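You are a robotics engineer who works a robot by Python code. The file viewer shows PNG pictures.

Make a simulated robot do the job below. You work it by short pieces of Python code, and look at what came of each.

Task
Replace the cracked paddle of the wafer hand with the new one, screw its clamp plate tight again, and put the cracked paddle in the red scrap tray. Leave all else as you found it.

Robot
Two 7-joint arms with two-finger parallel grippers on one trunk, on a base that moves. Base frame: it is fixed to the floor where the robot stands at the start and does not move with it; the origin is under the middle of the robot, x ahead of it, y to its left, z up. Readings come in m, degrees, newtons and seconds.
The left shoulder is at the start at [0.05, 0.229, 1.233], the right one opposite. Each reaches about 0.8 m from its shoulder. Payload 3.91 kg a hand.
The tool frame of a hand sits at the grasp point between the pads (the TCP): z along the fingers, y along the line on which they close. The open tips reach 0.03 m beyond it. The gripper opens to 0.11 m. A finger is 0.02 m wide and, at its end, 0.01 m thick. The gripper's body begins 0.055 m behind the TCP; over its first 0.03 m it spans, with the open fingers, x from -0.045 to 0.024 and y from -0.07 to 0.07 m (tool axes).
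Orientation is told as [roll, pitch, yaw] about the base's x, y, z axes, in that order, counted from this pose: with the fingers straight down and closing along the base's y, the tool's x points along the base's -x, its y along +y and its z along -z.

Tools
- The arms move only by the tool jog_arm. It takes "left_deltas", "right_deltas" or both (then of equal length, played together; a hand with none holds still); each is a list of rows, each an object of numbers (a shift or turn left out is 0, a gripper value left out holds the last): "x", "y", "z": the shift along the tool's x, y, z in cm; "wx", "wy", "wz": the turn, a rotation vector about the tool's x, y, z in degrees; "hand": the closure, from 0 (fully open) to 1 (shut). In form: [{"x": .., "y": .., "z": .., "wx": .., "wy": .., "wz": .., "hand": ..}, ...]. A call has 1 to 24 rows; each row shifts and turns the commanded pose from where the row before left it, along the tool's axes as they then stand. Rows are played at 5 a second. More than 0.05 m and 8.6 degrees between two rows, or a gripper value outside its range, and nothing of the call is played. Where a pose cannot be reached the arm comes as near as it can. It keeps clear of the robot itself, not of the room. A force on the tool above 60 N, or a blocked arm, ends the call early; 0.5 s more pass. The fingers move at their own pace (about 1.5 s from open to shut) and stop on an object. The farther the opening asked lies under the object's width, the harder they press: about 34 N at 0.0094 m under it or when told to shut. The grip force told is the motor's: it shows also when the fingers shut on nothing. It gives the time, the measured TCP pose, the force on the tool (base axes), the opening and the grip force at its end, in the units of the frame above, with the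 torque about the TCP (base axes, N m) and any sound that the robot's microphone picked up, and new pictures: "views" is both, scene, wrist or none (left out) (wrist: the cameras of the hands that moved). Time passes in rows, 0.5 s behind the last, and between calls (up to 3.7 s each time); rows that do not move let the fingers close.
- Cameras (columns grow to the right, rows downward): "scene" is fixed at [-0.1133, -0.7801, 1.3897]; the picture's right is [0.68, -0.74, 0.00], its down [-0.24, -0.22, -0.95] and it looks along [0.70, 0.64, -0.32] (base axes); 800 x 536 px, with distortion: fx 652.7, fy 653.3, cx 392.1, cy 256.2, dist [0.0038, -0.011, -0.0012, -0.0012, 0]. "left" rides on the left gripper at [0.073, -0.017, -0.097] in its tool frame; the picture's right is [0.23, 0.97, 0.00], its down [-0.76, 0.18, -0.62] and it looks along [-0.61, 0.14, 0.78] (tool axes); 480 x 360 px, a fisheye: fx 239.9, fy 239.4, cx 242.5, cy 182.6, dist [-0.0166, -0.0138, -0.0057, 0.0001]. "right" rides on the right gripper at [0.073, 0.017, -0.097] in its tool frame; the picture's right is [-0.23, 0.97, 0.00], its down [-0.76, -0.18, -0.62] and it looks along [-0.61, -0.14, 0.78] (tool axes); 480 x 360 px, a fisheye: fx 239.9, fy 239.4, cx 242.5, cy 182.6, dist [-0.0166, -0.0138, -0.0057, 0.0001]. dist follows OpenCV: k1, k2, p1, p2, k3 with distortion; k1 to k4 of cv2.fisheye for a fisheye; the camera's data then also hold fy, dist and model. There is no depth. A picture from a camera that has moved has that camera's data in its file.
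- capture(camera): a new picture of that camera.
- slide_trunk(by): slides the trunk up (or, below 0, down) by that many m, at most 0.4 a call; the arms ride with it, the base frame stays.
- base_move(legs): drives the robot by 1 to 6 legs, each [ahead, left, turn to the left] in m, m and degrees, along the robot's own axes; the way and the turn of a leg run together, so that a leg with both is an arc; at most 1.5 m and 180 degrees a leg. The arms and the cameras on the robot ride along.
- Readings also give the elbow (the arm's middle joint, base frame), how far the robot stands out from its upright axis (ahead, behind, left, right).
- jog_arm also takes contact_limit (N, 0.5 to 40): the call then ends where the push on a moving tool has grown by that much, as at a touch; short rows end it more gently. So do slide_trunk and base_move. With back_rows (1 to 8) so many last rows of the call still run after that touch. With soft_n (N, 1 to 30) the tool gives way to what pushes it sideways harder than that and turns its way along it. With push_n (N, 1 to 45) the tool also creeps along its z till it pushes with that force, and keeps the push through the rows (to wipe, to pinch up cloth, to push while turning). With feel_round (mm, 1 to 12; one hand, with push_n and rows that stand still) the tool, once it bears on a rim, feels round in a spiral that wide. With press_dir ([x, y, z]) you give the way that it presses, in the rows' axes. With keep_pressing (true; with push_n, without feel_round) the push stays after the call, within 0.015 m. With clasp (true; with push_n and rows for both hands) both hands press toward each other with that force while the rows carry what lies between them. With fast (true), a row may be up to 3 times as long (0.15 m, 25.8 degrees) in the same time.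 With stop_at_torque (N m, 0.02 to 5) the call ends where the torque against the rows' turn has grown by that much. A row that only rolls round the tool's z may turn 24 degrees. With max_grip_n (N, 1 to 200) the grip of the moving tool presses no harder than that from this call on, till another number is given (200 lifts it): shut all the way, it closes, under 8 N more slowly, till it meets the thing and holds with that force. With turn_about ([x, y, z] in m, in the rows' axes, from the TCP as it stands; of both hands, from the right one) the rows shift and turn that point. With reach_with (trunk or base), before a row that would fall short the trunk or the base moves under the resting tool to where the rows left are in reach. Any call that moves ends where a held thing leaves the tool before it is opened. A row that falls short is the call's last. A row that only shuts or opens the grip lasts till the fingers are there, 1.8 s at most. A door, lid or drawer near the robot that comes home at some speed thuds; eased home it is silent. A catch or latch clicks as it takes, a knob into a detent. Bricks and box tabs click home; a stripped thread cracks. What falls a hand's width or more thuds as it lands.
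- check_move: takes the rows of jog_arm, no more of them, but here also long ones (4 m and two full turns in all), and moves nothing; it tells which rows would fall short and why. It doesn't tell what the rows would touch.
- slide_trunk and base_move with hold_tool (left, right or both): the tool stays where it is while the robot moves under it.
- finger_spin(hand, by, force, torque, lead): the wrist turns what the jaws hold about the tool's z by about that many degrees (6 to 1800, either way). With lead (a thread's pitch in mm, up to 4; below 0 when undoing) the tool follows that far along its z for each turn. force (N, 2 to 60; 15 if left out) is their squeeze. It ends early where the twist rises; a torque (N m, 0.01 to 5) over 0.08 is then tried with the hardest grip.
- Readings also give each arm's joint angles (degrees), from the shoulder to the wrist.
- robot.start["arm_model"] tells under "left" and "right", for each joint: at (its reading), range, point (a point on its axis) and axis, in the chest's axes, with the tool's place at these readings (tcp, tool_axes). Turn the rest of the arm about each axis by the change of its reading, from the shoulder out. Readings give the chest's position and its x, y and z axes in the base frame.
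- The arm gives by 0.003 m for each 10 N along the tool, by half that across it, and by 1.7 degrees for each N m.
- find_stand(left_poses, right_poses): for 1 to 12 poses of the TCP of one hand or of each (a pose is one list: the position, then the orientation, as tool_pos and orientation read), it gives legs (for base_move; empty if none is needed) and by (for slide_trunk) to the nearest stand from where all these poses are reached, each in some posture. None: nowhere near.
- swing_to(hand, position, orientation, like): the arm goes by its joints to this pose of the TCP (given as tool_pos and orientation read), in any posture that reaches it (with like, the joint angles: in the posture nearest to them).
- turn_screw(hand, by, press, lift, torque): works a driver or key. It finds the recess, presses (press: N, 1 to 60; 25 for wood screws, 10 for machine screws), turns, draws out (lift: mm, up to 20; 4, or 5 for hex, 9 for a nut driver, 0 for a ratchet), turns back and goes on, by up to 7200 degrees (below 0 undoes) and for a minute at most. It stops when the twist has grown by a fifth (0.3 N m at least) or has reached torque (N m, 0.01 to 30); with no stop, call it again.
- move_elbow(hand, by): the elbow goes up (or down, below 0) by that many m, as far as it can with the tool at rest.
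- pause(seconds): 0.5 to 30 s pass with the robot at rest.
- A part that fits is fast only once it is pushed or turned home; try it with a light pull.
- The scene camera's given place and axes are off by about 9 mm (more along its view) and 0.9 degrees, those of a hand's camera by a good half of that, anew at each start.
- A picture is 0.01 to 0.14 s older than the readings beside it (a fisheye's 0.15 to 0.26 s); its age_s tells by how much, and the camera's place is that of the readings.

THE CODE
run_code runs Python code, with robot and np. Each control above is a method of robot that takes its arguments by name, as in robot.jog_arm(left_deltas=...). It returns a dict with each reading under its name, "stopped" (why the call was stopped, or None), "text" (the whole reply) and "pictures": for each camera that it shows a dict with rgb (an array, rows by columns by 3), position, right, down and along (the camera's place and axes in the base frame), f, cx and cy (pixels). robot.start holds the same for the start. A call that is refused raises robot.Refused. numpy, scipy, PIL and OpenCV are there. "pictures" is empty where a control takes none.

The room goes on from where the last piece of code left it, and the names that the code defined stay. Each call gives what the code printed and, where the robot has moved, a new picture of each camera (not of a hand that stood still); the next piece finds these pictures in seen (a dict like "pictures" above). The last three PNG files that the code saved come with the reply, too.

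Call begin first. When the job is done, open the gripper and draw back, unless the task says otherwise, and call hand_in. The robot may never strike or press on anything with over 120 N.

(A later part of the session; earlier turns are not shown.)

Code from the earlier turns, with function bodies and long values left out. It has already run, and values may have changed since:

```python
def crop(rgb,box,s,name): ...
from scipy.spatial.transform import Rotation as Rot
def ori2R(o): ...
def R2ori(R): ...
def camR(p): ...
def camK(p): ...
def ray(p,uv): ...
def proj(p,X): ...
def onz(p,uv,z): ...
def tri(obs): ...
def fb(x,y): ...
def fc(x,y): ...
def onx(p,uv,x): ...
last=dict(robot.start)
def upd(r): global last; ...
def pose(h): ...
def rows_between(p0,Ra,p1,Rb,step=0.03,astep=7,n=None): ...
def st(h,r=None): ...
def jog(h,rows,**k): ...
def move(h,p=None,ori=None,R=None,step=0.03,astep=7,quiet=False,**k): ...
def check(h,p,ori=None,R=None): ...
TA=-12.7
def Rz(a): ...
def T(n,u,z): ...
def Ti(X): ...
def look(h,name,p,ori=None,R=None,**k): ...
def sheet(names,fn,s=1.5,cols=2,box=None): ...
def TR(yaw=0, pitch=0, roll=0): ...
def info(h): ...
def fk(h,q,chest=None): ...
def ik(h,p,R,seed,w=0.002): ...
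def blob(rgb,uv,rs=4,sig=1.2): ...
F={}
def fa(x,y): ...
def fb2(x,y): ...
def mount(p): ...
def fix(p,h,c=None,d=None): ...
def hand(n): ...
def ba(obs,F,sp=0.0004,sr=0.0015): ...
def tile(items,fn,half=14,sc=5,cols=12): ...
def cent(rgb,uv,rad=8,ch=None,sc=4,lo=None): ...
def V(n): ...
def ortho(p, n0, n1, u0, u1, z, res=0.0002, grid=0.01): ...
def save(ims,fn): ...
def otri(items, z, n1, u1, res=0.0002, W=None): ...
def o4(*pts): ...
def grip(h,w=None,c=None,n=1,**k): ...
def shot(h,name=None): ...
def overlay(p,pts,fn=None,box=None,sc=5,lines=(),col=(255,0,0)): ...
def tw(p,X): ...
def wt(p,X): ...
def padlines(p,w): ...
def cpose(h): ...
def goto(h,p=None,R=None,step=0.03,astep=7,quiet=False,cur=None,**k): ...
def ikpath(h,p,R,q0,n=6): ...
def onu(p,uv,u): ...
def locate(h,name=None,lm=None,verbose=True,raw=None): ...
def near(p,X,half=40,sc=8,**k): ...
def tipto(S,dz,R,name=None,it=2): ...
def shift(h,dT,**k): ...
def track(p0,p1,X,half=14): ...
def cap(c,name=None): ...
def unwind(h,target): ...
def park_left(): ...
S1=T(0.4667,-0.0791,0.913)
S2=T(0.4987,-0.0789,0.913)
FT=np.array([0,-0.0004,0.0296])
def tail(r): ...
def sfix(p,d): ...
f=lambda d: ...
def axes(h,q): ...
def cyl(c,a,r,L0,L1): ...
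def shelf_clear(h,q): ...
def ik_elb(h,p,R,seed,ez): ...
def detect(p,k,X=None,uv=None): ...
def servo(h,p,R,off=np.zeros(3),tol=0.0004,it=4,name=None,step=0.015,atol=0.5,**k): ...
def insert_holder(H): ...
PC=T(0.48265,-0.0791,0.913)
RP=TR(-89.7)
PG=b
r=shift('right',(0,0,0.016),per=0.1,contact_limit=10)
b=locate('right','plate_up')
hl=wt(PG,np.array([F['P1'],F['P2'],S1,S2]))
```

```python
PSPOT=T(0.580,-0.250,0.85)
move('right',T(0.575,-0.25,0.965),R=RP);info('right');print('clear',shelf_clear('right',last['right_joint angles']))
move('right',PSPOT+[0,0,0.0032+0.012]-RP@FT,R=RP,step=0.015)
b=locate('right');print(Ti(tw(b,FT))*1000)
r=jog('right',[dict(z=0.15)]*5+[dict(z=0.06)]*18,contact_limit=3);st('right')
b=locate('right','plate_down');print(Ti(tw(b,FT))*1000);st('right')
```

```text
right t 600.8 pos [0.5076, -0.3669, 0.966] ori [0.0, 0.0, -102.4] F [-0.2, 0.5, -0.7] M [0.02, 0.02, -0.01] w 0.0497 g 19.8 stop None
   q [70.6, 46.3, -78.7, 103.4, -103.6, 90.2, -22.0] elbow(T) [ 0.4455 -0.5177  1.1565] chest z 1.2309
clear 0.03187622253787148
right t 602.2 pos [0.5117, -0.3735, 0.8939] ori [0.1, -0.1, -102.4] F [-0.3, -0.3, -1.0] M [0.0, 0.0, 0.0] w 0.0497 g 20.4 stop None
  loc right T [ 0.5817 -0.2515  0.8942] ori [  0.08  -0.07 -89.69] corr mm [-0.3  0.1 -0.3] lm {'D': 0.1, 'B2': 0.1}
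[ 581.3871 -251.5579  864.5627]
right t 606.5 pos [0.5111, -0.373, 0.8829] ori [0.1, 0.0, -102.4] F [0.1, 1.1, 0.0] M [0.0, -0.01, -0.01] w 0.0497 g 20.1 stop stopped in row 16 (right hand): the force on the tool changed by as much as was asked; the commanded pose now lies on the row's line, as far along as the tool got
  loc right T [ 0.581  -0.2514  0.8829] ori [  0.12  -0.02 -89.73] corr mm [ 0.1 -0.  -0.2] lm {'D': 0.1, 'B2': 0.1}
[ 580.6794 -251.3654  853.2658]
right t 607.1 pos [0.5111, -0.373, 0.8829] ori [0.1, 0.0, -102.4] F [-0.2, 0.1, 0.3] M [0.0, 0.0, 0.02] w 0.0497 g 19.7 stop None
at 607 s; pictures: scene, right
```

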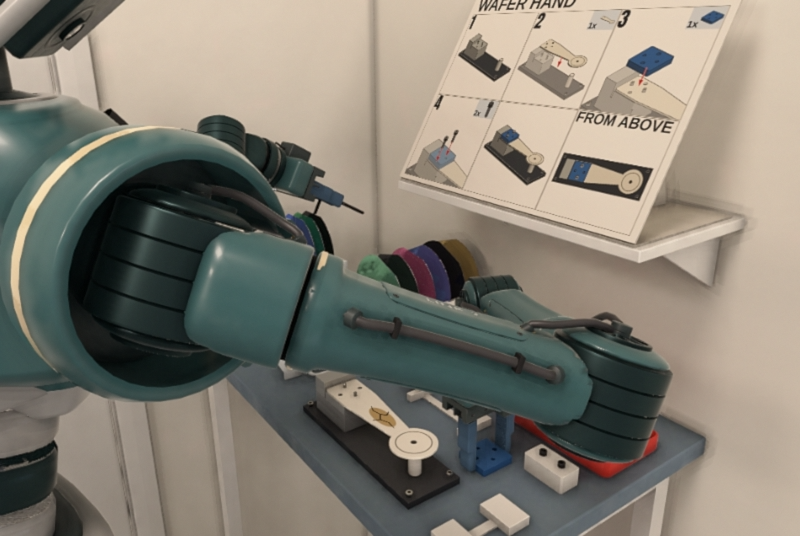

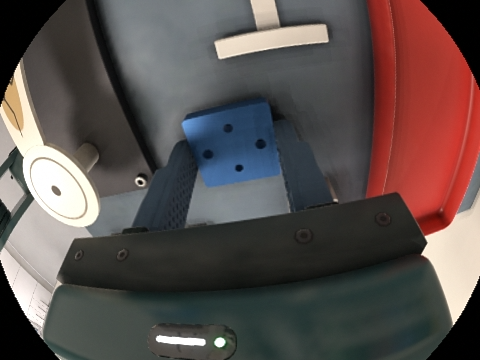

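```python
PLD=locate('right',verbose=False)
grip('right',0.062)
shift('right',(0,0,0.02),per=0.5);shift('right',(0,0,0.06))
locate('right','plate_left')
grip('right',0.08)
move('right',T(0.482,-0.11,0.965),R=RP);v1=locate('right','rv1')
move('right',T(0.48,-0.09,0.965),R=TR(0,10));v2=locate('right','rv2')
move('right',T(0.482,-0.16,0.965),R=RP);v3=locate('right','rv3')
save([near(q,T(0.4826,-0.079,0.905),pts=[],half=45,sc=7) for q in(v1,v2,v3)],'a.png')
save([ortho(q,0.445,0.52,-0.115,-0.045,0.9033,0.00012) for q in(v1,v2,v3)],'b.png')
```

```text
right t 607.9 pos [0.5115, -0.3742, 0.8824] ori [0.1, 0.0, -102.4] F [-0.1, 0.5, 0.3] M [0.02, 0.01, 0.02] w 0.0615 g 0.0 stop None
  loc right T [ 0.5807 -0.2517  0.9615] ori [  0.17  -0.1  -89.69] corr mm [ 0.3 -1.  -0.1] lm {'D': 0.0, 'B2': 0.0}
right t 611.7 pos [0.5106, -0.3718, 0.9616] ori [0.1, 0.0, -102.4] F [-0.3, 0.4, 0.0] M [-0.01, 0.03, -0.03] w 0.0796 g 0.0 stop None
right t 613.4 pos [0.4445, -0.2153, 0.9665] ori [0.3, -0.2, -102.4] F [0.1, 0.4, -1.3] M [0.0, 0.0, -0.01] w 0.0796 g 0.1 stop None
  loc right T [ 0.4817 -0.1128  0.9665] ori [  0.12  -0.   -89.72] corr mm [-0.2  0.3 -0.2] lm {'B3': 0.1, 'N1': 0.0, 'N2': 0.1, 'N3': 0.0, 'N4': 0.1}
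right t 617.0 pos [0.4511, -0.1925, 0.9649] ori [0.0, 10.3, -12.4] F [-0.1, -0.7, -0.4] M [-0.01, 0.0, 0.01] w 0.0796 g 0.1 stop None
  loc right T [ 0.4816 -0.0883  0.9645] ori [ 0.02 10.37  0.22] corr mm [-0.4  0.3  0.3] lm {'D': 0.1, 'B1': 0.0, 'B3': 0.1}
right t 620.6 pos [0.4341, -0.2634, 0.9654] ori [-0.1, 0.3, -102.6] F [-0.5, 0.0, 0.6] M [0.01, 0.01, 0.01] w 0.0796 g 0.1 stop None
  loc right T [ 0.4818 -0.1608  0.9651] ori [ -0.05   0.33 -89.85] corr mm [ 1.   0.6 -0.8] lm {'D': 0.1}
at 621 s; pictures: scene, right, a.png, b.png
```

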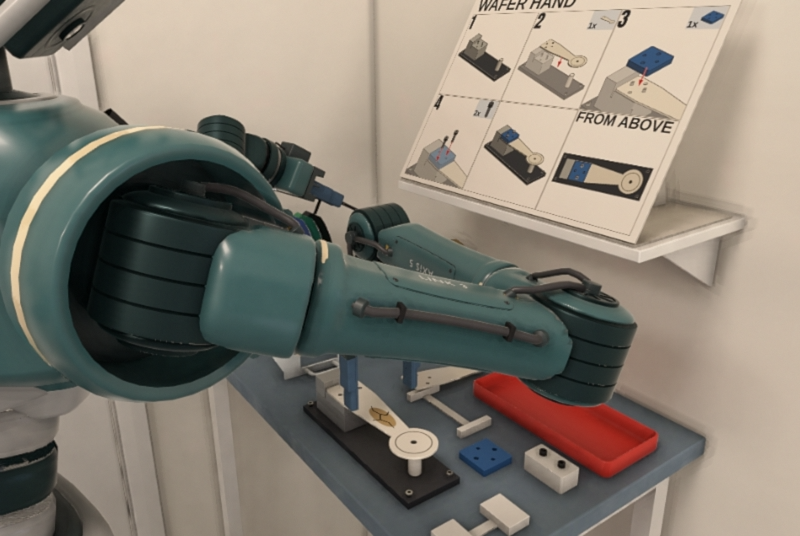

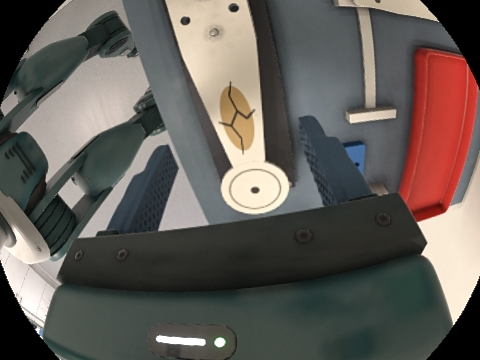

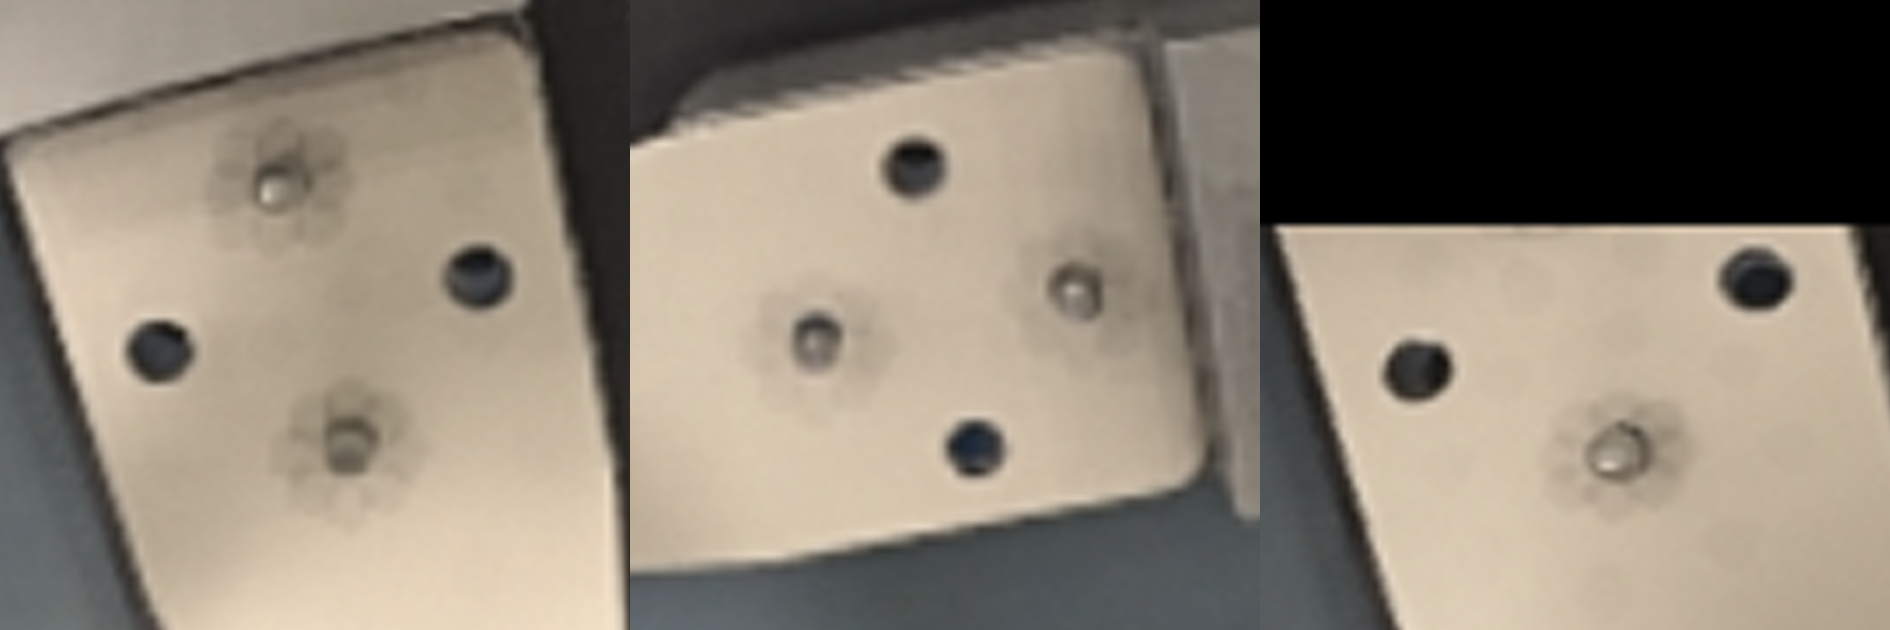

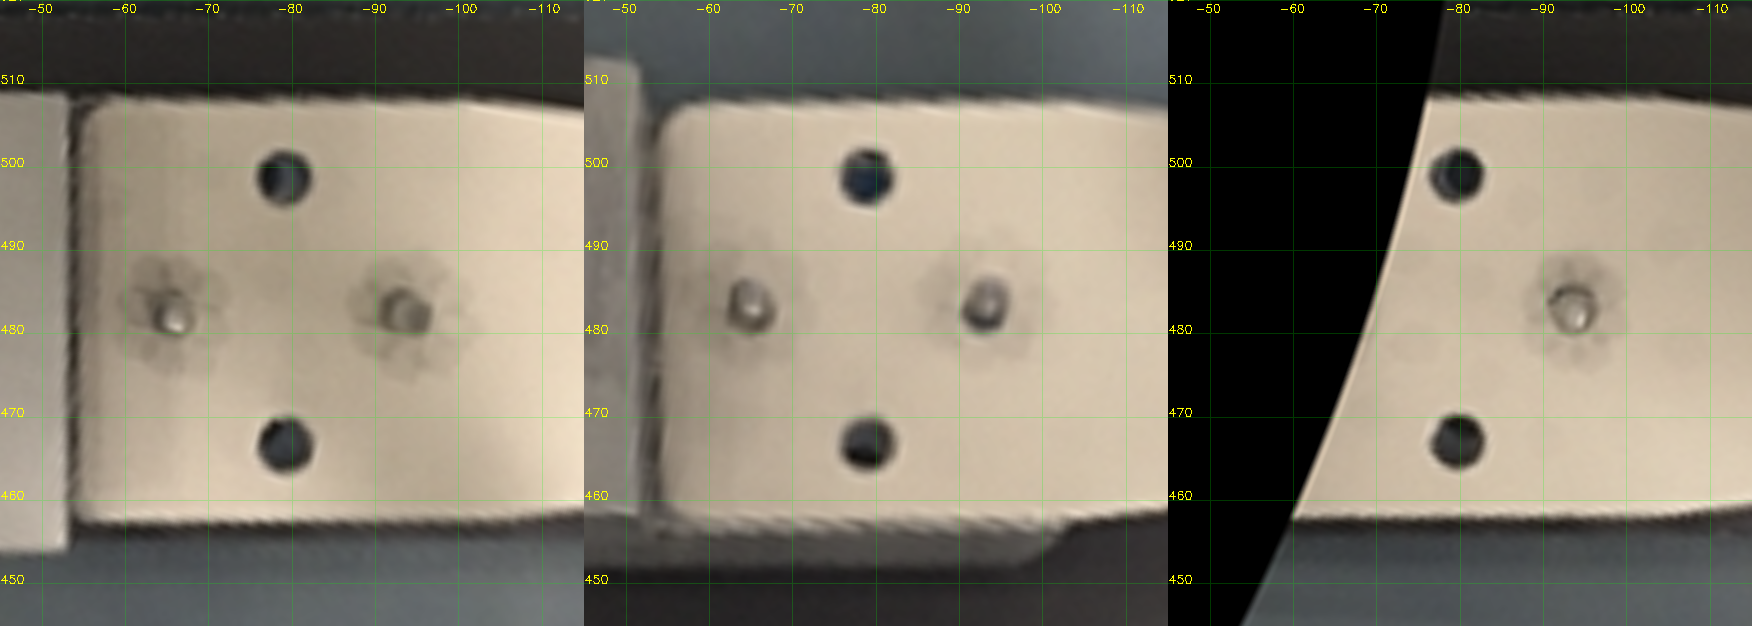

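```python
ch0=list(last['chest position'])
for dz in(0,-0.06,-0.10,-0.14):
    last['chest position']=[ch0[0],ch0[1],ch0[2]+dz]
    for nm,p,R in [('tray hi',T(0.73,-0.227,0.88)-RP@FT,RP),('tray hi tilt',T(0.73,-0.227,0.885)-Rot.from_rotvec(T(0,-1,0)*0.1).as_matrix()@RP@FT,Rot.from_rotvec(T(0,-1,0)*0.1).as_matrix()@RP),('new',T(0.68,-0.065,0.875)-TR(-5,-6)@FT,TR(-5,-6))]:
        o=[]
        for ez in(1.0,1.08,1.15):
            q,e=ik_elb('right',p,R,[70,30,-80,60,-100,80,-20 if nm!='new' else -100],ez);o.append((round(fk('right',q)[2][3][2],3),round(shelf_clear('right',q)*1000),round(e,2),np.round(q[[1,3,5]]).tolist()))
        print(dz,nm,[[float(x) if not isinstance(x,list) else x for x in a] for a in o])
last['chest position']=ch0
```

```text
0 tray hi [[1.065, 14.0, 0.03, [5.0, 48.0, 100.0]], [1.08, 12.0, 0.0, [12.0, 48.0, 97.0]], [1.15, -4.0, 0.0, [22.0, 48.0, 81.0]]]
0 tray hi tilt [[1.045, 10.0, 0.01, [7.0, 58.0, 100.0]], [1.08, 9.0, 0.0, [19.0, 58.0, 92.0]], [1.15, -4.0, 0.0, [27.0, 58.0, 78.0]]]
0 new [[1.063, 19.0, 0.03, [-8.0, 49.0, 95.0]], [1.08, 19.0, 0.0, [-2.0, 49.0, 92.0]], [1.15, 12.0, 0.0, [5.0, 49.0, 77.0]]]
-0.06 tray hi [[1.021, 15.0, 0.01, [6.0, 53.0, 109.0]], [1.08, 13.0, 0.0, [22.0, 53.0, 95.0]], [1.15, -5.0, 0.0, [25.0, 53.0, 80.0]]]
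-0.06 tray hi tilt [[1.002, 10.0, 0.0, [7.0, 63.0, 108.0]], [1.08, 9.0, 0.0, [26.0, 63.0, 92.0]], [1.15, -4.0, 0.0, [29.0, 63.0, 77.0]]]
-0.06 new [[1.018, 19.0, 0.01, [-8.0, 54.0, 104.0]], [1.08, 18.0, 0.0, [5.0, 54.0, 91.0]], [1.15, 12.0, 0.0, [7.0, 54.0, 76.0]]]
-0.1 tray hi [[1.001, 15.0, 0.0, [9.0, 55.0, 113.0]], [1.08, 13.0, 0.0, [25.0, 55.0, 95.0]], [1.15, -4.0, 0.0, [25.0, 55.0, 79.0]]]
-0.1 tray hi tilt [[1.0, 10.0, 0.0, [17.0, 64.0, 108.0]], [1.08, 9.0, 0.0, [29.0, 64.0, 91.0]], [1.15, -4.0, 0.0, [29.0, 64.0, 77.0]]]
-0.1 new [[1.0, 19.0, 0.0, [-5.0, 56.0, 107.0]], [1.08, 18.0, 0.0, [7.0, 56.0, 91.0]], [1.15, 12.0, 0.0, [6.0, 56.0, 76.0]]]
-0.14 tray hi [[1.0, 15.0, 0.0, [16.0, 55.0, 112.0]], [1.08, 12.0, 0.0, [26.0, 55.0, 94.0]], [1.15, -4.0, 0.0, [23.0, 55.0, 79.0]]]
-0.14 tray hi tilt [[1.0, 9.0, 0.0, [21.0, 64.0, 108.0]], [1.08, 9.0, 0.0, [30.0, 64.0, 91.0]], [1.15, -4.0, 0.0, [28.0, 64.0, 76.0]]]
-0.14 new [[1.0, 19.0, 0.0, [0.0, 57.0, 107.0]], [1.08, 18.0, 0.0, [8.0, 57.0, 90.0]], [1.15, 13.0, 0.0, [5.0, 57.0, 75.0]]]
at 621 s; pictures: none, as the robot has not moved
```

```python
# paddle frame at its seat: origin between the screw holes on the top face, a = toward the disc, b = across (+n)
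PO=T(0.4827,-0.0790,0.9033); RA=Rz(TA+0.28)
def PA(a,b=0,z=0): return PO+RA@np.array([b,-a,z])
F['Hs1']=PA(0,-0.016);F['Hs2']=PA(0,0.016)
LM=['D','B1','B2','B3','B4','N1','N2','N3','N4','Hs1','Hs2']
grip('right',0.058)
b=servo('right',PA(0.058,0,0.008),RP,FT,tol=0.0006,it=2)
shift('right',(0,0,-0.0152),per=0.25,contact_limit=3)
b=servo('right',PA(0.058,0,-0.0072),RP,FT,tol=0.0005,it=2)
grip('right',0.049)
grip('right',c=1.0,n=3,max_grip_n=18)
b=locate('right','pad_grip');st('right');print('tip',Ti(tw(b,FT)-PA(0.058))*1000)
PADG=b
overlay(b,[F['Hs1'],F['Hs2'],F['D']],'a.png',(130,0,350,230),4.5)
```

```text
right t 622.3 pos [0.4339, -0.2631, 0.9654] ori [0.3, 0.1, -102.7] F [-1.0, 0.7, 0.3] M [-0.01, -0.02, 0.02] w 0.0576 g 0.1 stop None
   it 0 [ -1.48 -22.86  24.77] [ 0.04 -0.35 -0.11] ['D', 'Hs1']
   it 1 [-1.   -1.17 -0.79] [ 0.07 -0.35 -0.21] ['N2', 'N3', 'Hs1', 'Hs2']
   it 2 [0.15 0.47 0.47] [-0.01 -0.34 -0.21] ['N2', 'N3', 'Hs1', 'Hs2']
right t 625.6 pos [0.4417, -0.2389, 0.9417] ori [0.3, 0.1, -102.7] F [0.2, 0.8, 0.5] M [-0.03, -0.02, 0.02] w 0.0576 g 0.1 stop None
   it 0 [-0.01  0.7   0.06] [ 0.03 -0.3  -0.2 ] ['N2', 'N3', 'Hs1', 'Hs2']
   it 1 [0.91 0.14 0.11] [ 0.1  -0.31 -0.26] ['N2', 'N3', 'Hs1', 'Hs2']
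   it 2 [-0.46 -0.15  0.24] [ 0.03 -0.27 -0.21] ['N2', 'N3', 'Hs1', 'Hs2']
right t 630.2 pos [0.4405, -0.2402, 0.9252] ori [0.2, 0.1, -102.7] F [0.4, -0.8, 0.8] M [0.0, 0.01, 0.02] w 0.0576 g 0.1 stop None
right t 631.0 pos [0.4405, -0.2402, 0.9252] ori [0.2, 0.1, -102.7] F [-0.2, 0.1, 0.1] M [0.01, -0.04, -0.01] w 0.0494 g 0.0 stop None
right t 632.4 pos [0.4405, -0.2401, 0.9252] ori [0.2, 0.1, -102.7] F [0.8, -0.2, -0.4] M [-0.02, 0.03, 0.0] w 0.0432 g 16.3 stop None
  loc right T [ 0.483  -0.1371  0.9258] ori [  0.22   0.01 -89.92] corr mm [-0.3 -0.1  0.1] lm {'N2': 0.0, 'N3': 0.1, 'Hs1': 0.0, 'Hs2': 0.1}
right t 633.0 pos [0.4405, -0.2401, 0.9252] ori [0.2, 0.1, -102.7] F [0.0, 0.6, 0.2] M [-0.02, 0.01, 0.03] w 0.0432 g 16.0 stop None
tip [-0.2887 -0.0917 -7.0904]
at 633 s; pictures: scene, right, a.png
```

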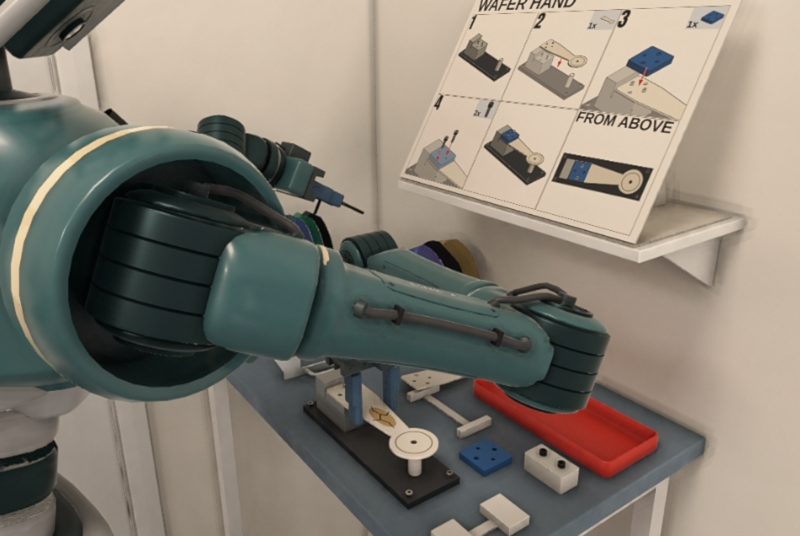

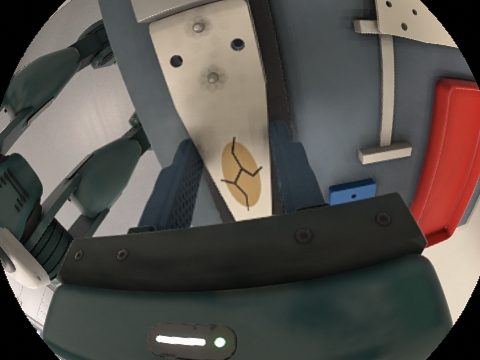

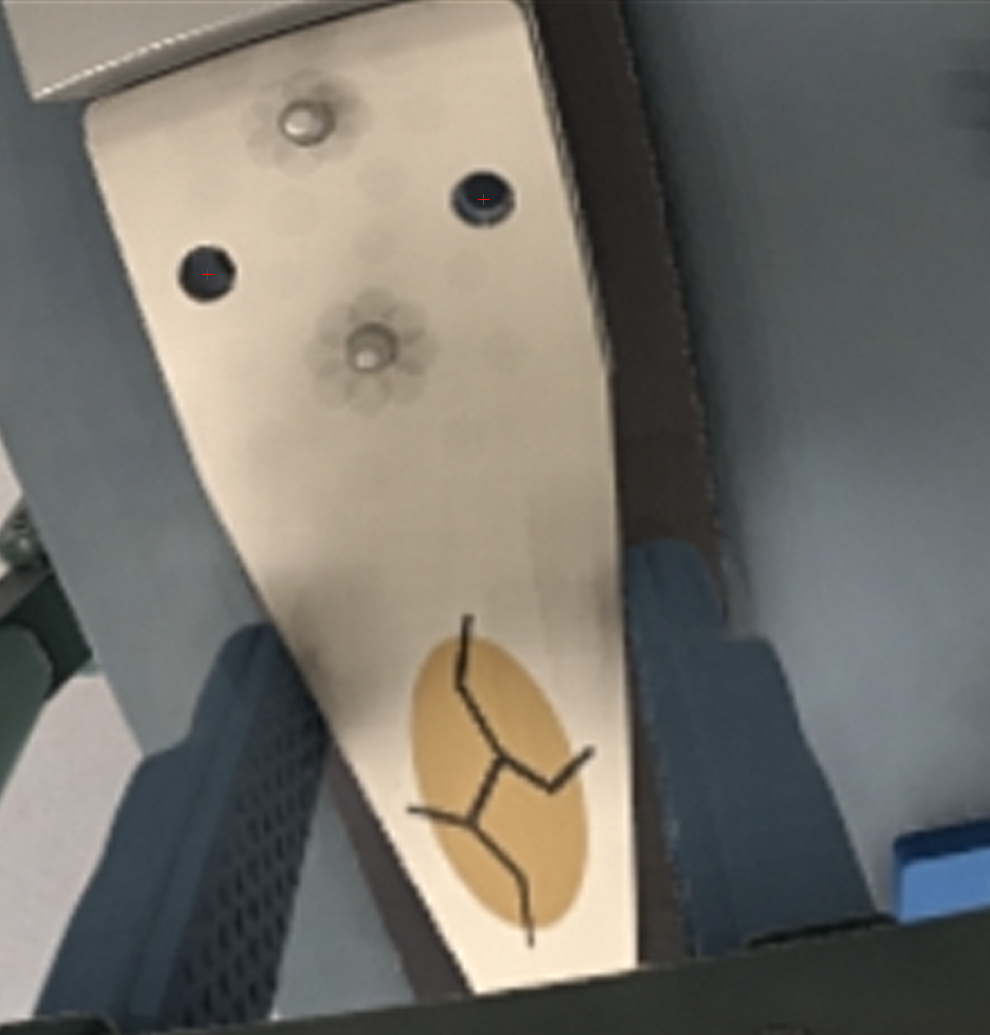

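```python
pm=wt(PADG,np.array([PA(0,-0.016),PA(0,0.016),PA(-0.014),PA(0.014),PA(0.109,-0.002)]))
r=shift('right',(0,0,0.004),per=0.06,contact_limit=6);st('right')
LM=['B3','B4','N1','N2','N3','N4']
b=locate('right');A=overlay(b,tw(b,pm),None,(130,0,350,230),3.8)
if not r['stopped']:
    r=shift('right',(0,0,0.010),per=0.1,contact_limit=6);st('right')
b=locate('right','pad_up');st('right');B=overlay(b,tw(b,pm),None,(130,0,350,230),3.8)
save([A,B],'a.png')
crop(cap('scene')['rgb'],(290,330,470,490),6,'b.png')
```

```text
right t 634.8 pos [0.4395, -0.2403, 0.9295] ori [0.2, 0.1, -102.7] F [-0.3, -0.4, -1.8] M [0.02, -0.01, 0.02] w 0.0432 g 15.7 stop None
  loc right T [ 0.4828 -0.1372  0.9294] ori [  0.27   0.07 -89.89] corr mm [ 0.1 -0.1  0.1] lm {'N2': 0.0, 'N3': 0.0}
right t 638.0 pos [0.4412, -0.2394, 0.9409] ori [0.2, 0.1, -102.7] F [0.0, -0.7, -1.2] M [0.03, -0.01, 0.01] w 0.0432 g 16.0 stop None
  loc right T [ 0.4831 -0.1373  0.9401] ori [  0.23   0.09 -89.95] corr mm [-0.4 -0.  -0.2] lm {'N2': 0.1, 'N3': 0.1}
right t 638.6 pos [0.4412, -0.2394, 0.9408] ori [0.2, 0.1, -102.7] F [-0.4, -0.8, -0.8] M [-0.01, 0.0, 0.03] w 0.0432 g 16.3 stop None
at 639 s; pictures: scene, right, a.png, b.png
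```

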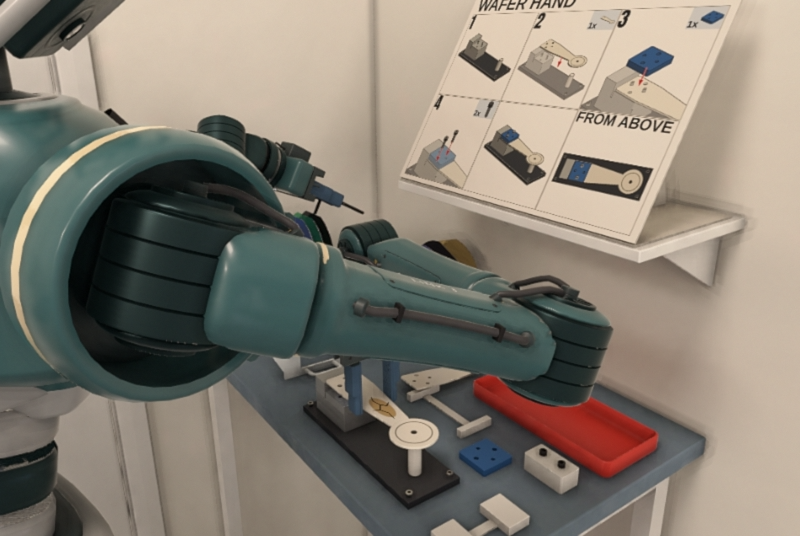

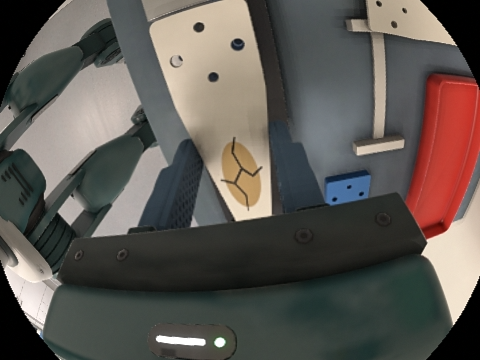

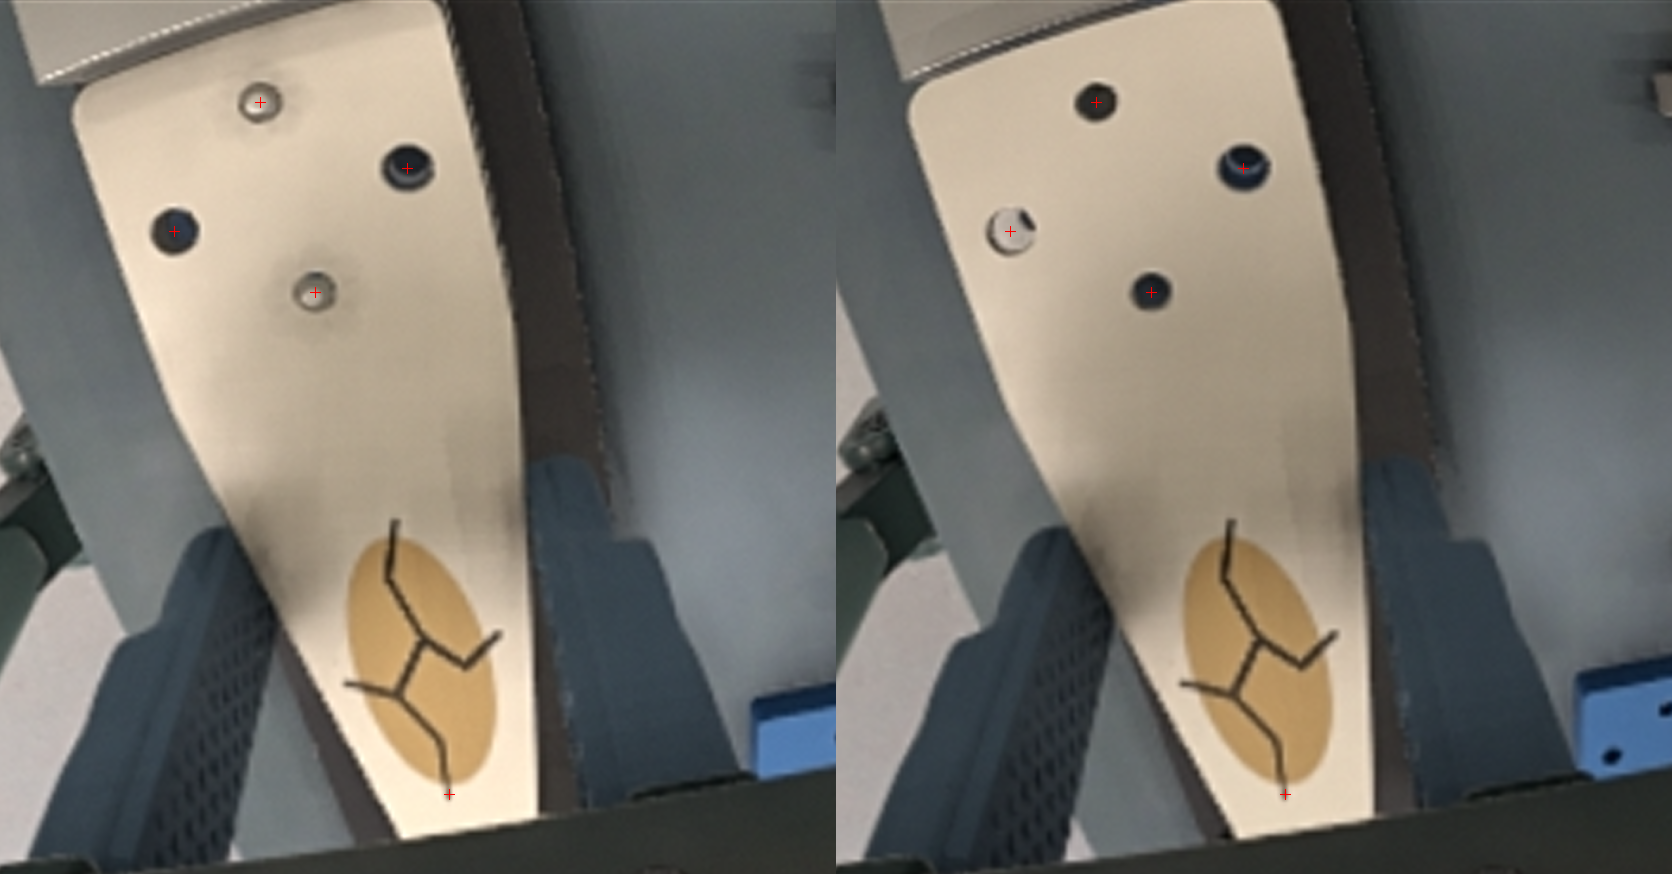

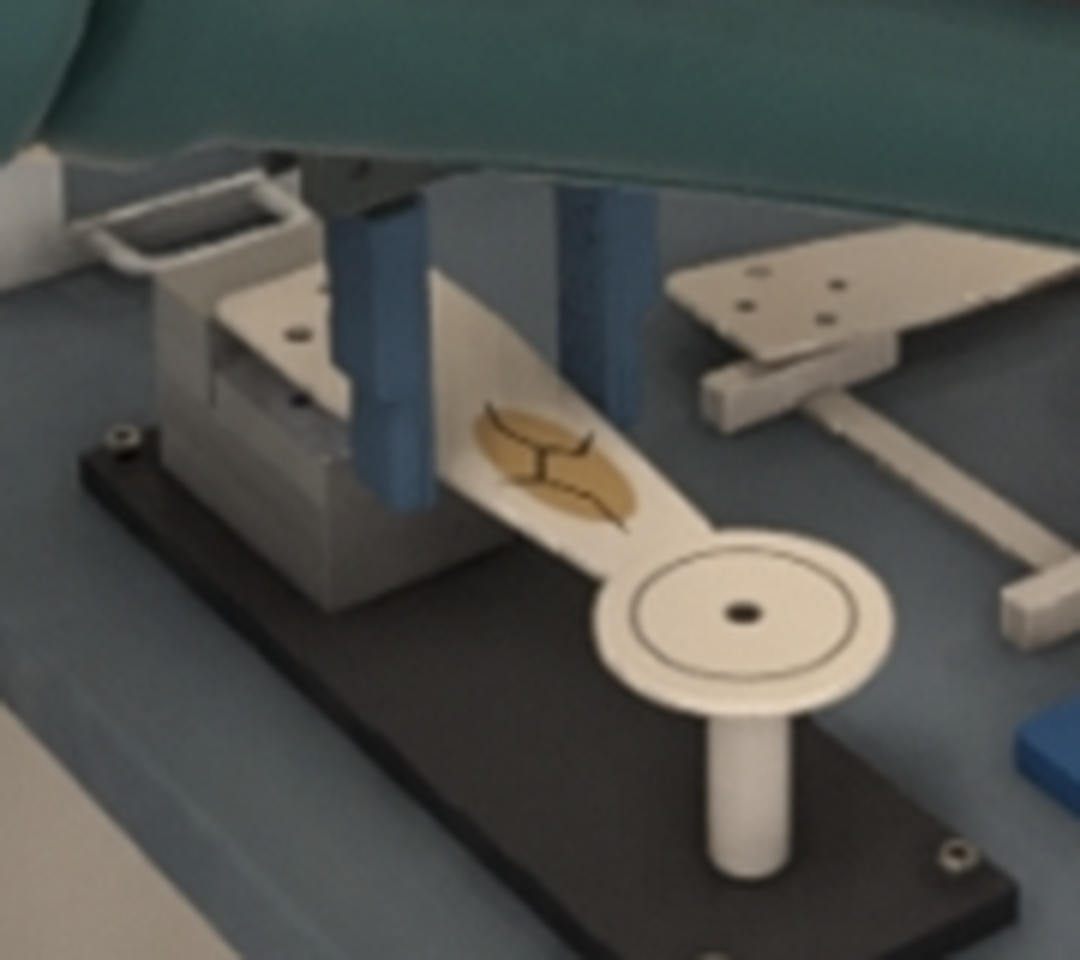

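```python
shift('right',(0,-0.003,0.015),per=0.5)
move('right',T(0.575,-0.229,0.925)-RP@FT,R=RP,step=0.02)
move('right',T(0.575,-0.229,0.886)-RP@FT,R=RP,step=0.015);info('right')
r=upd(robot.move_elbow(hand='right',by=1.03-last['right_elbow'][2]));info('right');st('right')
def clr(): 
    c=shelf_clear('right',last['right_joint angles']);print('   shelf clearance mm',round(c*1000,1),'FT z',round(pose('right')[0][2]-0.0296,4));return c
for n in(0.61,0.645):
    move('right',T(n,-0.229,0.885)-RP@FT,R=RP,step=0.012,contact_limit=4);info('right');clr()
```

```text
right t 641.8 pos [0.5126, -0.3508, 0.9541] ori [-0.1, -0.1, -102.1] F [-0.8, -0.6, -1.9] M [0.01, 0.05, -0.02] w 0.0432 g 16.6 stop None
right t 642.7 pos [0.5101, -0.3487, 0.9148] ori [0.0, 0.1, -102.6] F [-0.1, -0.3, 0.1] M [0.01, 0.01, 0.0] w 0.0432 g 15.7 stop None
   q [65.7, 42.2, -80.8, 99.3, -108.8, 85.4, -21.2] elbow(T) [ 0.4474 -0.5019  1.1366] chest z 1.2309
   q [40.5, 31.8, -45.2, 99.2, -129.3, 105.7, -32.5] elbow(T) [ 0.4054 -0.4695  1.0345] chest z 1.2314
right t 644.1 pos [0.5103, -0.3489, 0.9149] ori [0.0, 0.1, -102.6] F [0.8, 0.4, -0.8] M [-0.03, 0.01, 0.02] w 0.0432 g 16.3 stop None
right t 645.9 pos [0.5441, -0.358, 0.9146] ori [-0.1, 0.1, -102.6] F [0.5, 0.7, -0.2] M [0.08, 0.0, -0.01] w 0.0432 g 15.7 stop None
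   q [46.1, 31.1, -48.3, 90.4, -127.3, 102.3, -36.3] elbow(T) [ 0.4252 -0.4599  1.0534] chest z 1.2311
   shelf clearance mm 14.4 FT z 0.885
right t 647.8 pos [0.5798, -0.3662, 0.9137] ori [0.1, 0.2, -102.1] F [-0.7, 0.2, -0.9] M [0.0, 0.0, 0.02] w 0.0432 g 15.7 stop None
   q [50.4, 28.4, -49.2, 80.4, -127.4, 100.0, -42.1] elbow(T) [ 0.4371 -0.4424  1.0623] chest z 1.2311
   shelf clearance mm 11.2 FT z 0.8841
at 648 s; pictures: scene, right
```

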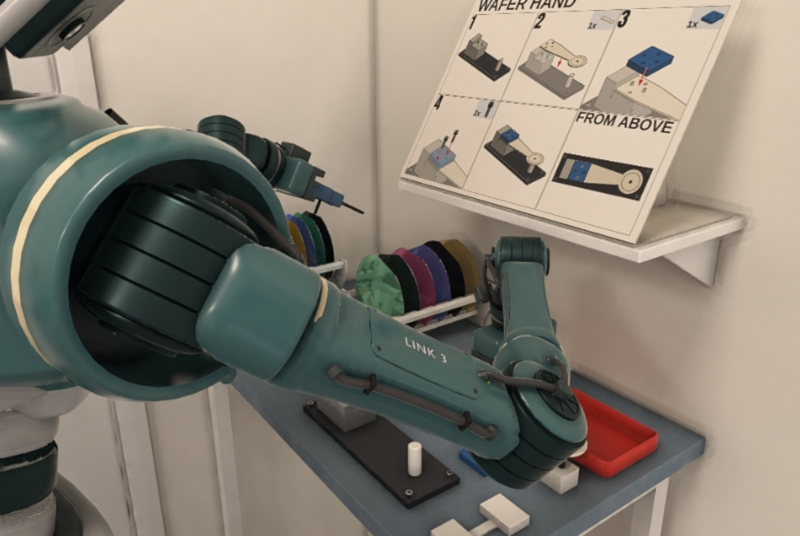

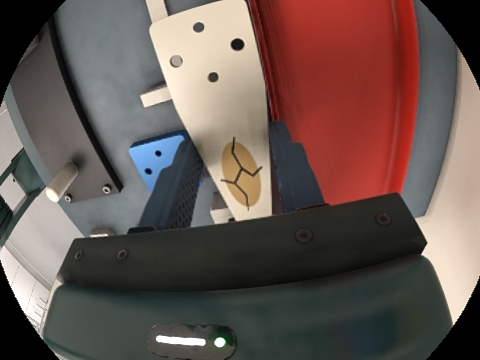

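```python
for n in(0.685,0.728):
    r=move('right',T(n,-0.229,0.883)-RP@FT,R=RP,step=0.012,contact_limit=4);info('right')
    if clr()<0.005 or r['stopped']: break
b=shot('right','tray1');print(Ti(tw(b,FT)))
rim=[T(n,u,0.873) for n,u in[(0.675,-0.123),(0.785,-0.123),(0.785,-0.372),(0.675,-0.372),(0.675,-0.123)]]
overlay(b,[],'a.png',(0,0,480,260),3,[rim])
```

```text
right t 649.9 pos [0.6187, -0.3734, 0.9156] ori [0.2, -0.4, -102.1] F [-0.3, -0.5, -0.9] M [0.0, 0.0, -0.01] w 0.0432 g 16.3 stop None
   q [55.7, 24.4, -50.6, 67.9, -128.0, 97.4, -48.0] elbow(T) [ 0.4573 -0.4175  1.0822] chest z 1.2311
   shelf clearance mm 8.0 FT z 0.886
right t 652.0 pos [0.6615, -0.3841, 0.912] ori [-0.5, -0.1, -102.6] F [-1.1, 0.2, -1.2] M [0.01, 0.0, 0.0] w 0.0432 g 16.3 stop None
   q [62.3, 18.2, -51.7, 48.8, -128.1, 92.5, -56.6] elbow(T) [ 0.4714 -0.3814  1.1027] chest z 1.2311
   shelf clearance mm 8.3 FT z 0.8824
[ 0.7297 -0.2286  0.8823]
at 653 s; pictures: scene, right, a.png
```

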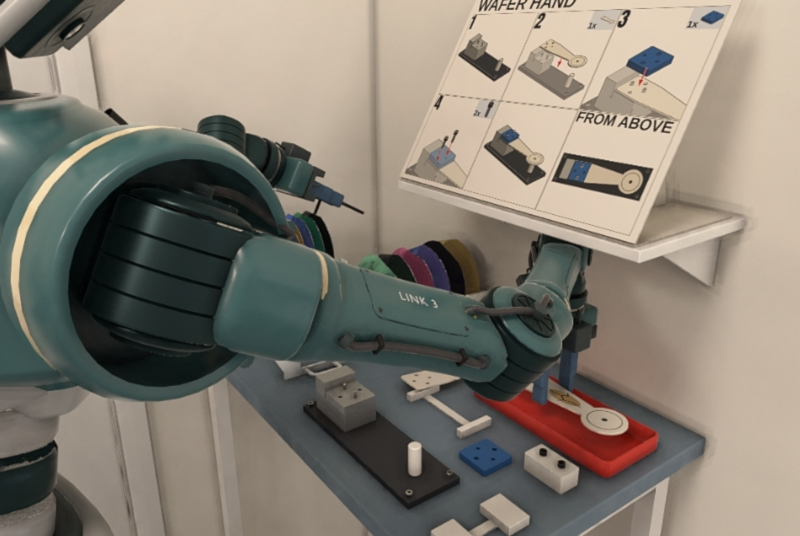

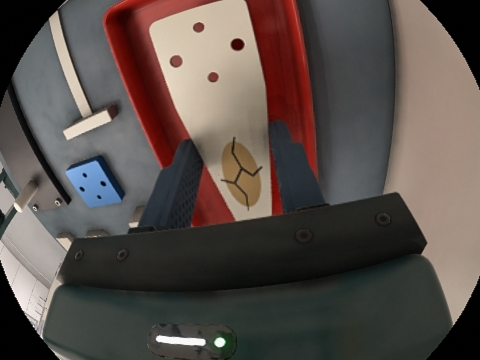

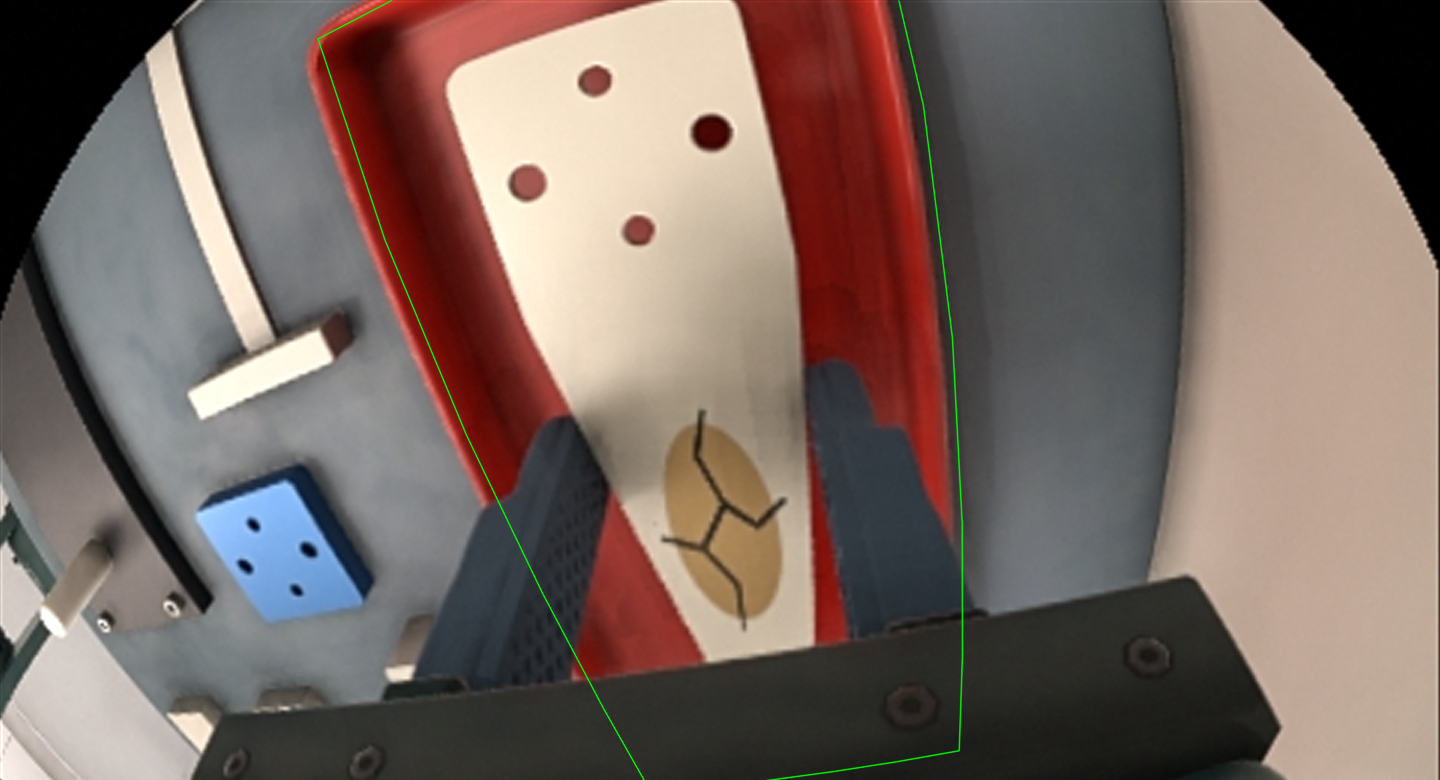

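```python
shift('right',(-0.005,0.001,-0.004),per=0.3)
r=shift('right',(0,0,-0.018),per=0.25,contact_limit=3);st('right')
if not r['stopped']: r=shift('right',(0,0,-0.011),per=0.06,contact_limit=2.5);st('right')
b=shot('right');print(Ti(tw(b,FT)))
if r['stopped'] and tw(b,FT)[2]<0.857:
    shift('right',(0,0,0.0005));r=grip('right',0.054,n=2);tail(r)
b=shot('right','tray2')
overlay(b,[],'a.png',(0,0,480,260),3)
```

```text
right t 655.5 pos [0.6544, -0.3814, 0.8881] ori [-0.4, -0.1, -102.6] F [-0.7, 0.4, -0.2] M [0.0, -0.01, 0.01] w 0.0432 g 15.7 stop None
right t 658.6 pos [0.6558, -0.3818, 0.8836] ori [-0.3, -0.1, -102.7] F [-1.1, -0.9, 0.3] M [0.03, -0.04, 0.02] w 0.0432 g 16.2 stop stopped in row 13 (right hand): the force on the tool changed by as much as was asked; the commanded pose now lies on the row's line, as far along as the tool got
[ 0.7223 -0.2275  0.8538]
right t 660.6 pos [0.6566, -0.3812, 0.8842] ori [-0.4, -0.1, -102.7] F [0.2, -0.1, -0.3] M [0.0, 0.01, -0.02] w 0.0544 g 0.1 stop None
chest axes: [[1.0, -0.0015, 0.0], [0.0015, 1.0, 0.0], [0.0, 0.0, 1.0]]
at 661 s; pictures: scene, right, a.png
```

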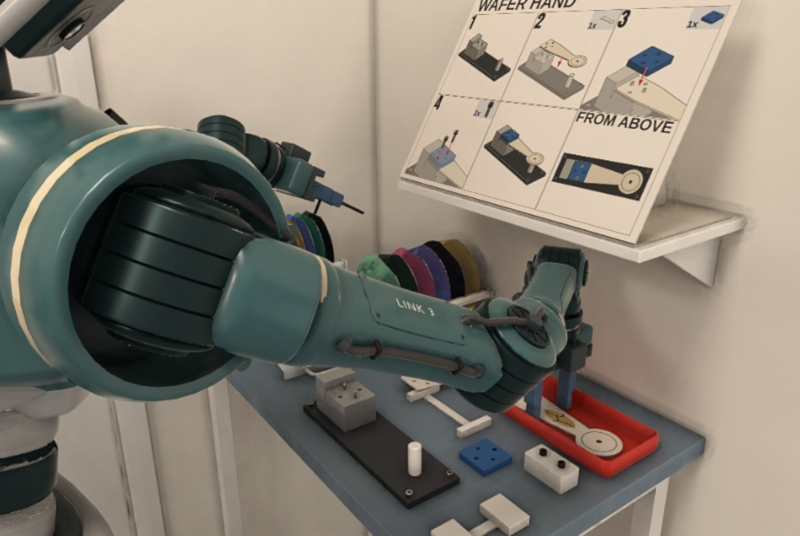

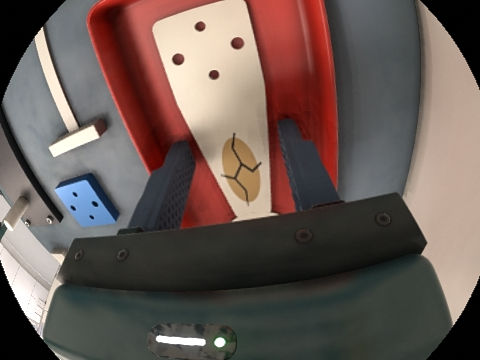

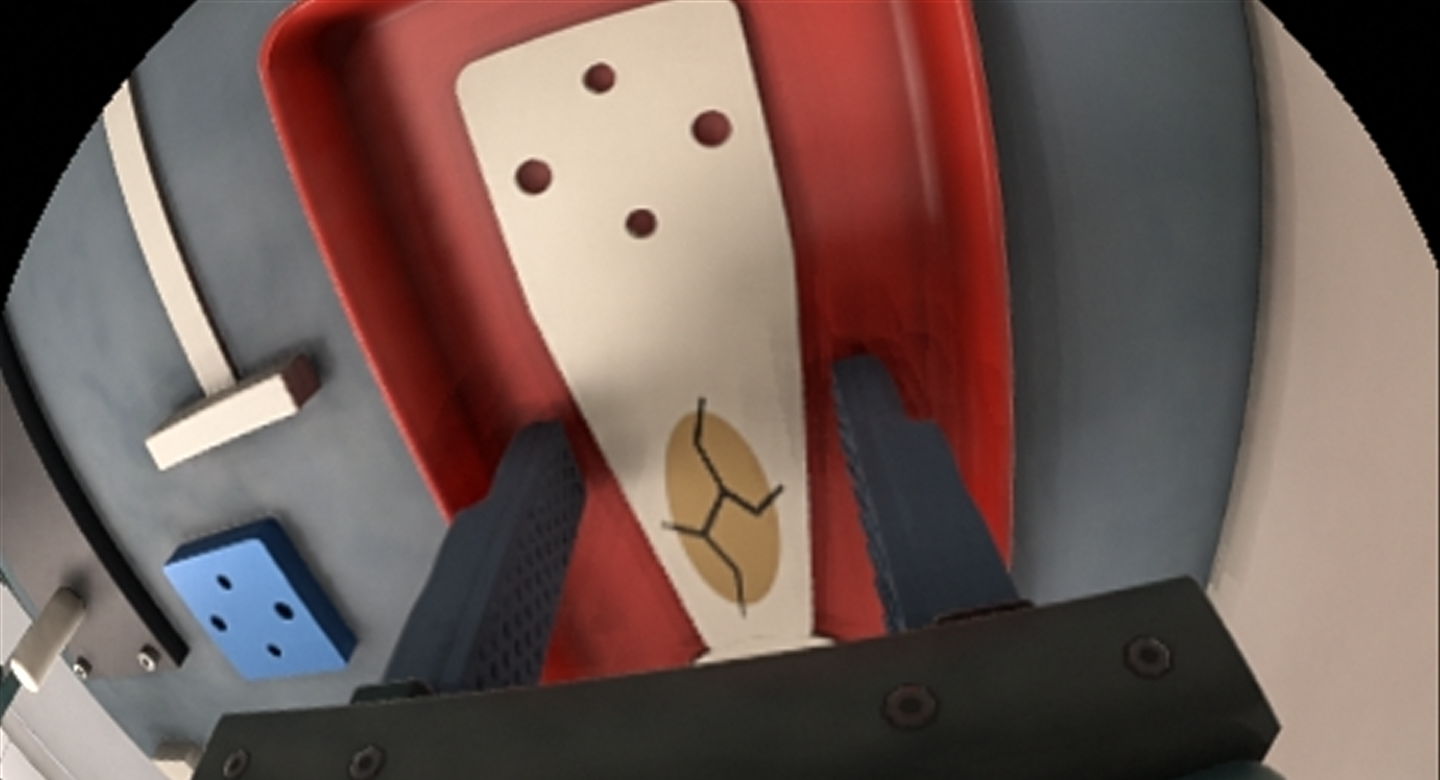

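```python
shift('right',(0,0,0.014),per=0.5);clr()
shift('right',(0,0,0.881-(pose('right')[0][2]-0.0296)),per=0.4);clr()
for n in(0.68,0.63,0.575):
    r=move('right',T(n,-0.229,0.882)-RP@FT,R=RP,step=0.012,contact_limit=4);info('right')
    if clr()<0.004 or r['stopped']: break
else:
    move('right',T(0.56,-0.22,0.96),R=RP)
    LM=['B1','B2','B3','B4','N1','N2','N3','N4','ND']
    move('right',T(0.482,-0.10,0.955),R=RP);info('right');w1=locate('right','rw1')
    move('right',T(0.482,-0.085,0.95),R=TR(-5,10));info('right');w2=locate('right','rw2')
    save([near(q,T(0.4826,-0.079,0.905),pts=[PA(-0.014,0,-0.002),PA(0.014,0,-0.002),PA(-0.014,0,0.006),PA(0.014,0,0.006)],half=50,sc=8) for q in(w1,w2)],'a.png')
```

```text
shelf clearance mm 20.2 FT z 0.8694
   shelf clearance mm 10.3 FT z 0.8801
right t 665.3 pos [0.6139, -0.3748, 0.9125] ori [0.0, 0.3, -102.8] F [-0.4, 0.0, -0.2] M [0.01, 0.01, 0.03] w 0.0544 g 0.2 stop None
   q [55.5, 25.7, -51.9, 69.1, -126.2, 96.3, -46.7] elbow(T) [ 0.453  -0.4225  1.0785] chest z 1.2311
   shelf clearance mm 11.1 FT z 0.8829
right t 667.7 pos [0.5629, -0.362, 0.9102] ori [0.0, 0.0, -102.3] F [-0.9, -0.4, -0.1] M [0.03, -0.03, 0.02] w 0.0544 g 0.0 stop None
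   q [49.2, 30.1, -50.6, 84.4, -126.3, 100.0, -39.1] elbow(T) [ 0.4315 -0.4516  1.0613] chest z 1.231
   shelf clearance mm 15.0 FT z 0.8806
right t 670.3 pos [0.5133, -0.3495, 0.9124] ori [-0.1, -0.1, -102.0] F [-0.5, -0.3, 0.0] M [0.0, -0.02, -0.01] w 0.0544 g 0.1 stop None
   q [44.2, 34.0, -50.8, 97.9, -125.6, 102.3, -31.0] elbow(T) [ 0.4137 -0.4745  1.0521] chest z 1.231
   shelf clearance mm 39.2 FT z 0.8828
right t 671.1 pos [0.4965, -0.3373, 0.9611] ori [0.5, 0.1, -102.8] F [0.1, 0.0, 0.1] M [-0.01, 0.0, -0.01] w 0.0544 g 0.0 stop None
right t 672.5 pos [0.4465, -0.2037, 0.9518] ori [-0.1, -0.4, -102.3] F [-0.2, -0.4, 0.1] M [0.0, 0.01, -0.01] w 0.0544 g 0.1 stop None
   q [62.2, 21.7, -75.2, 105.5, -114.0, 100.3, 0.5] elbow(T) [ 0.4675 -0.3949  1.0997] chest z 1.2305
  loc right T [ 0.4803 -0.1004  0.9532] ori [ -0.12  -0.21 -89.56] corr mm [-0.5  0.5 -0.4] lm {'B3': 0.1, 'N1': 0.0, 'N2': 0.0, 'N3': 0.1, 'N4': 0.1}
right t 676.0 pos [0.4523, -0.1895, 0.9509] ori [0.1, 10.4, -17.7] F [-0.3, -0.5, 0.4] M [-0.01, 0.0, -0.03] w 0.0544 g 0.0 stop None
   q [67.9, 20.1, -79.9, 96.3, -100.0, 94.0, -88.1] elbow(T) [ 0.4807 -0.3867  1.1219] chest z 1.2305
  loc right T [ 0.4834 -0.0853  0.9505] ori [ 0.05 10.3  -5.03] corr mm [ 0.5 -0.2  0. ] lm {'B1': 0.1, 'B2': 0.1, 'B3': 0.0}
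at 677 s; pictures: scene, right, a.png
```

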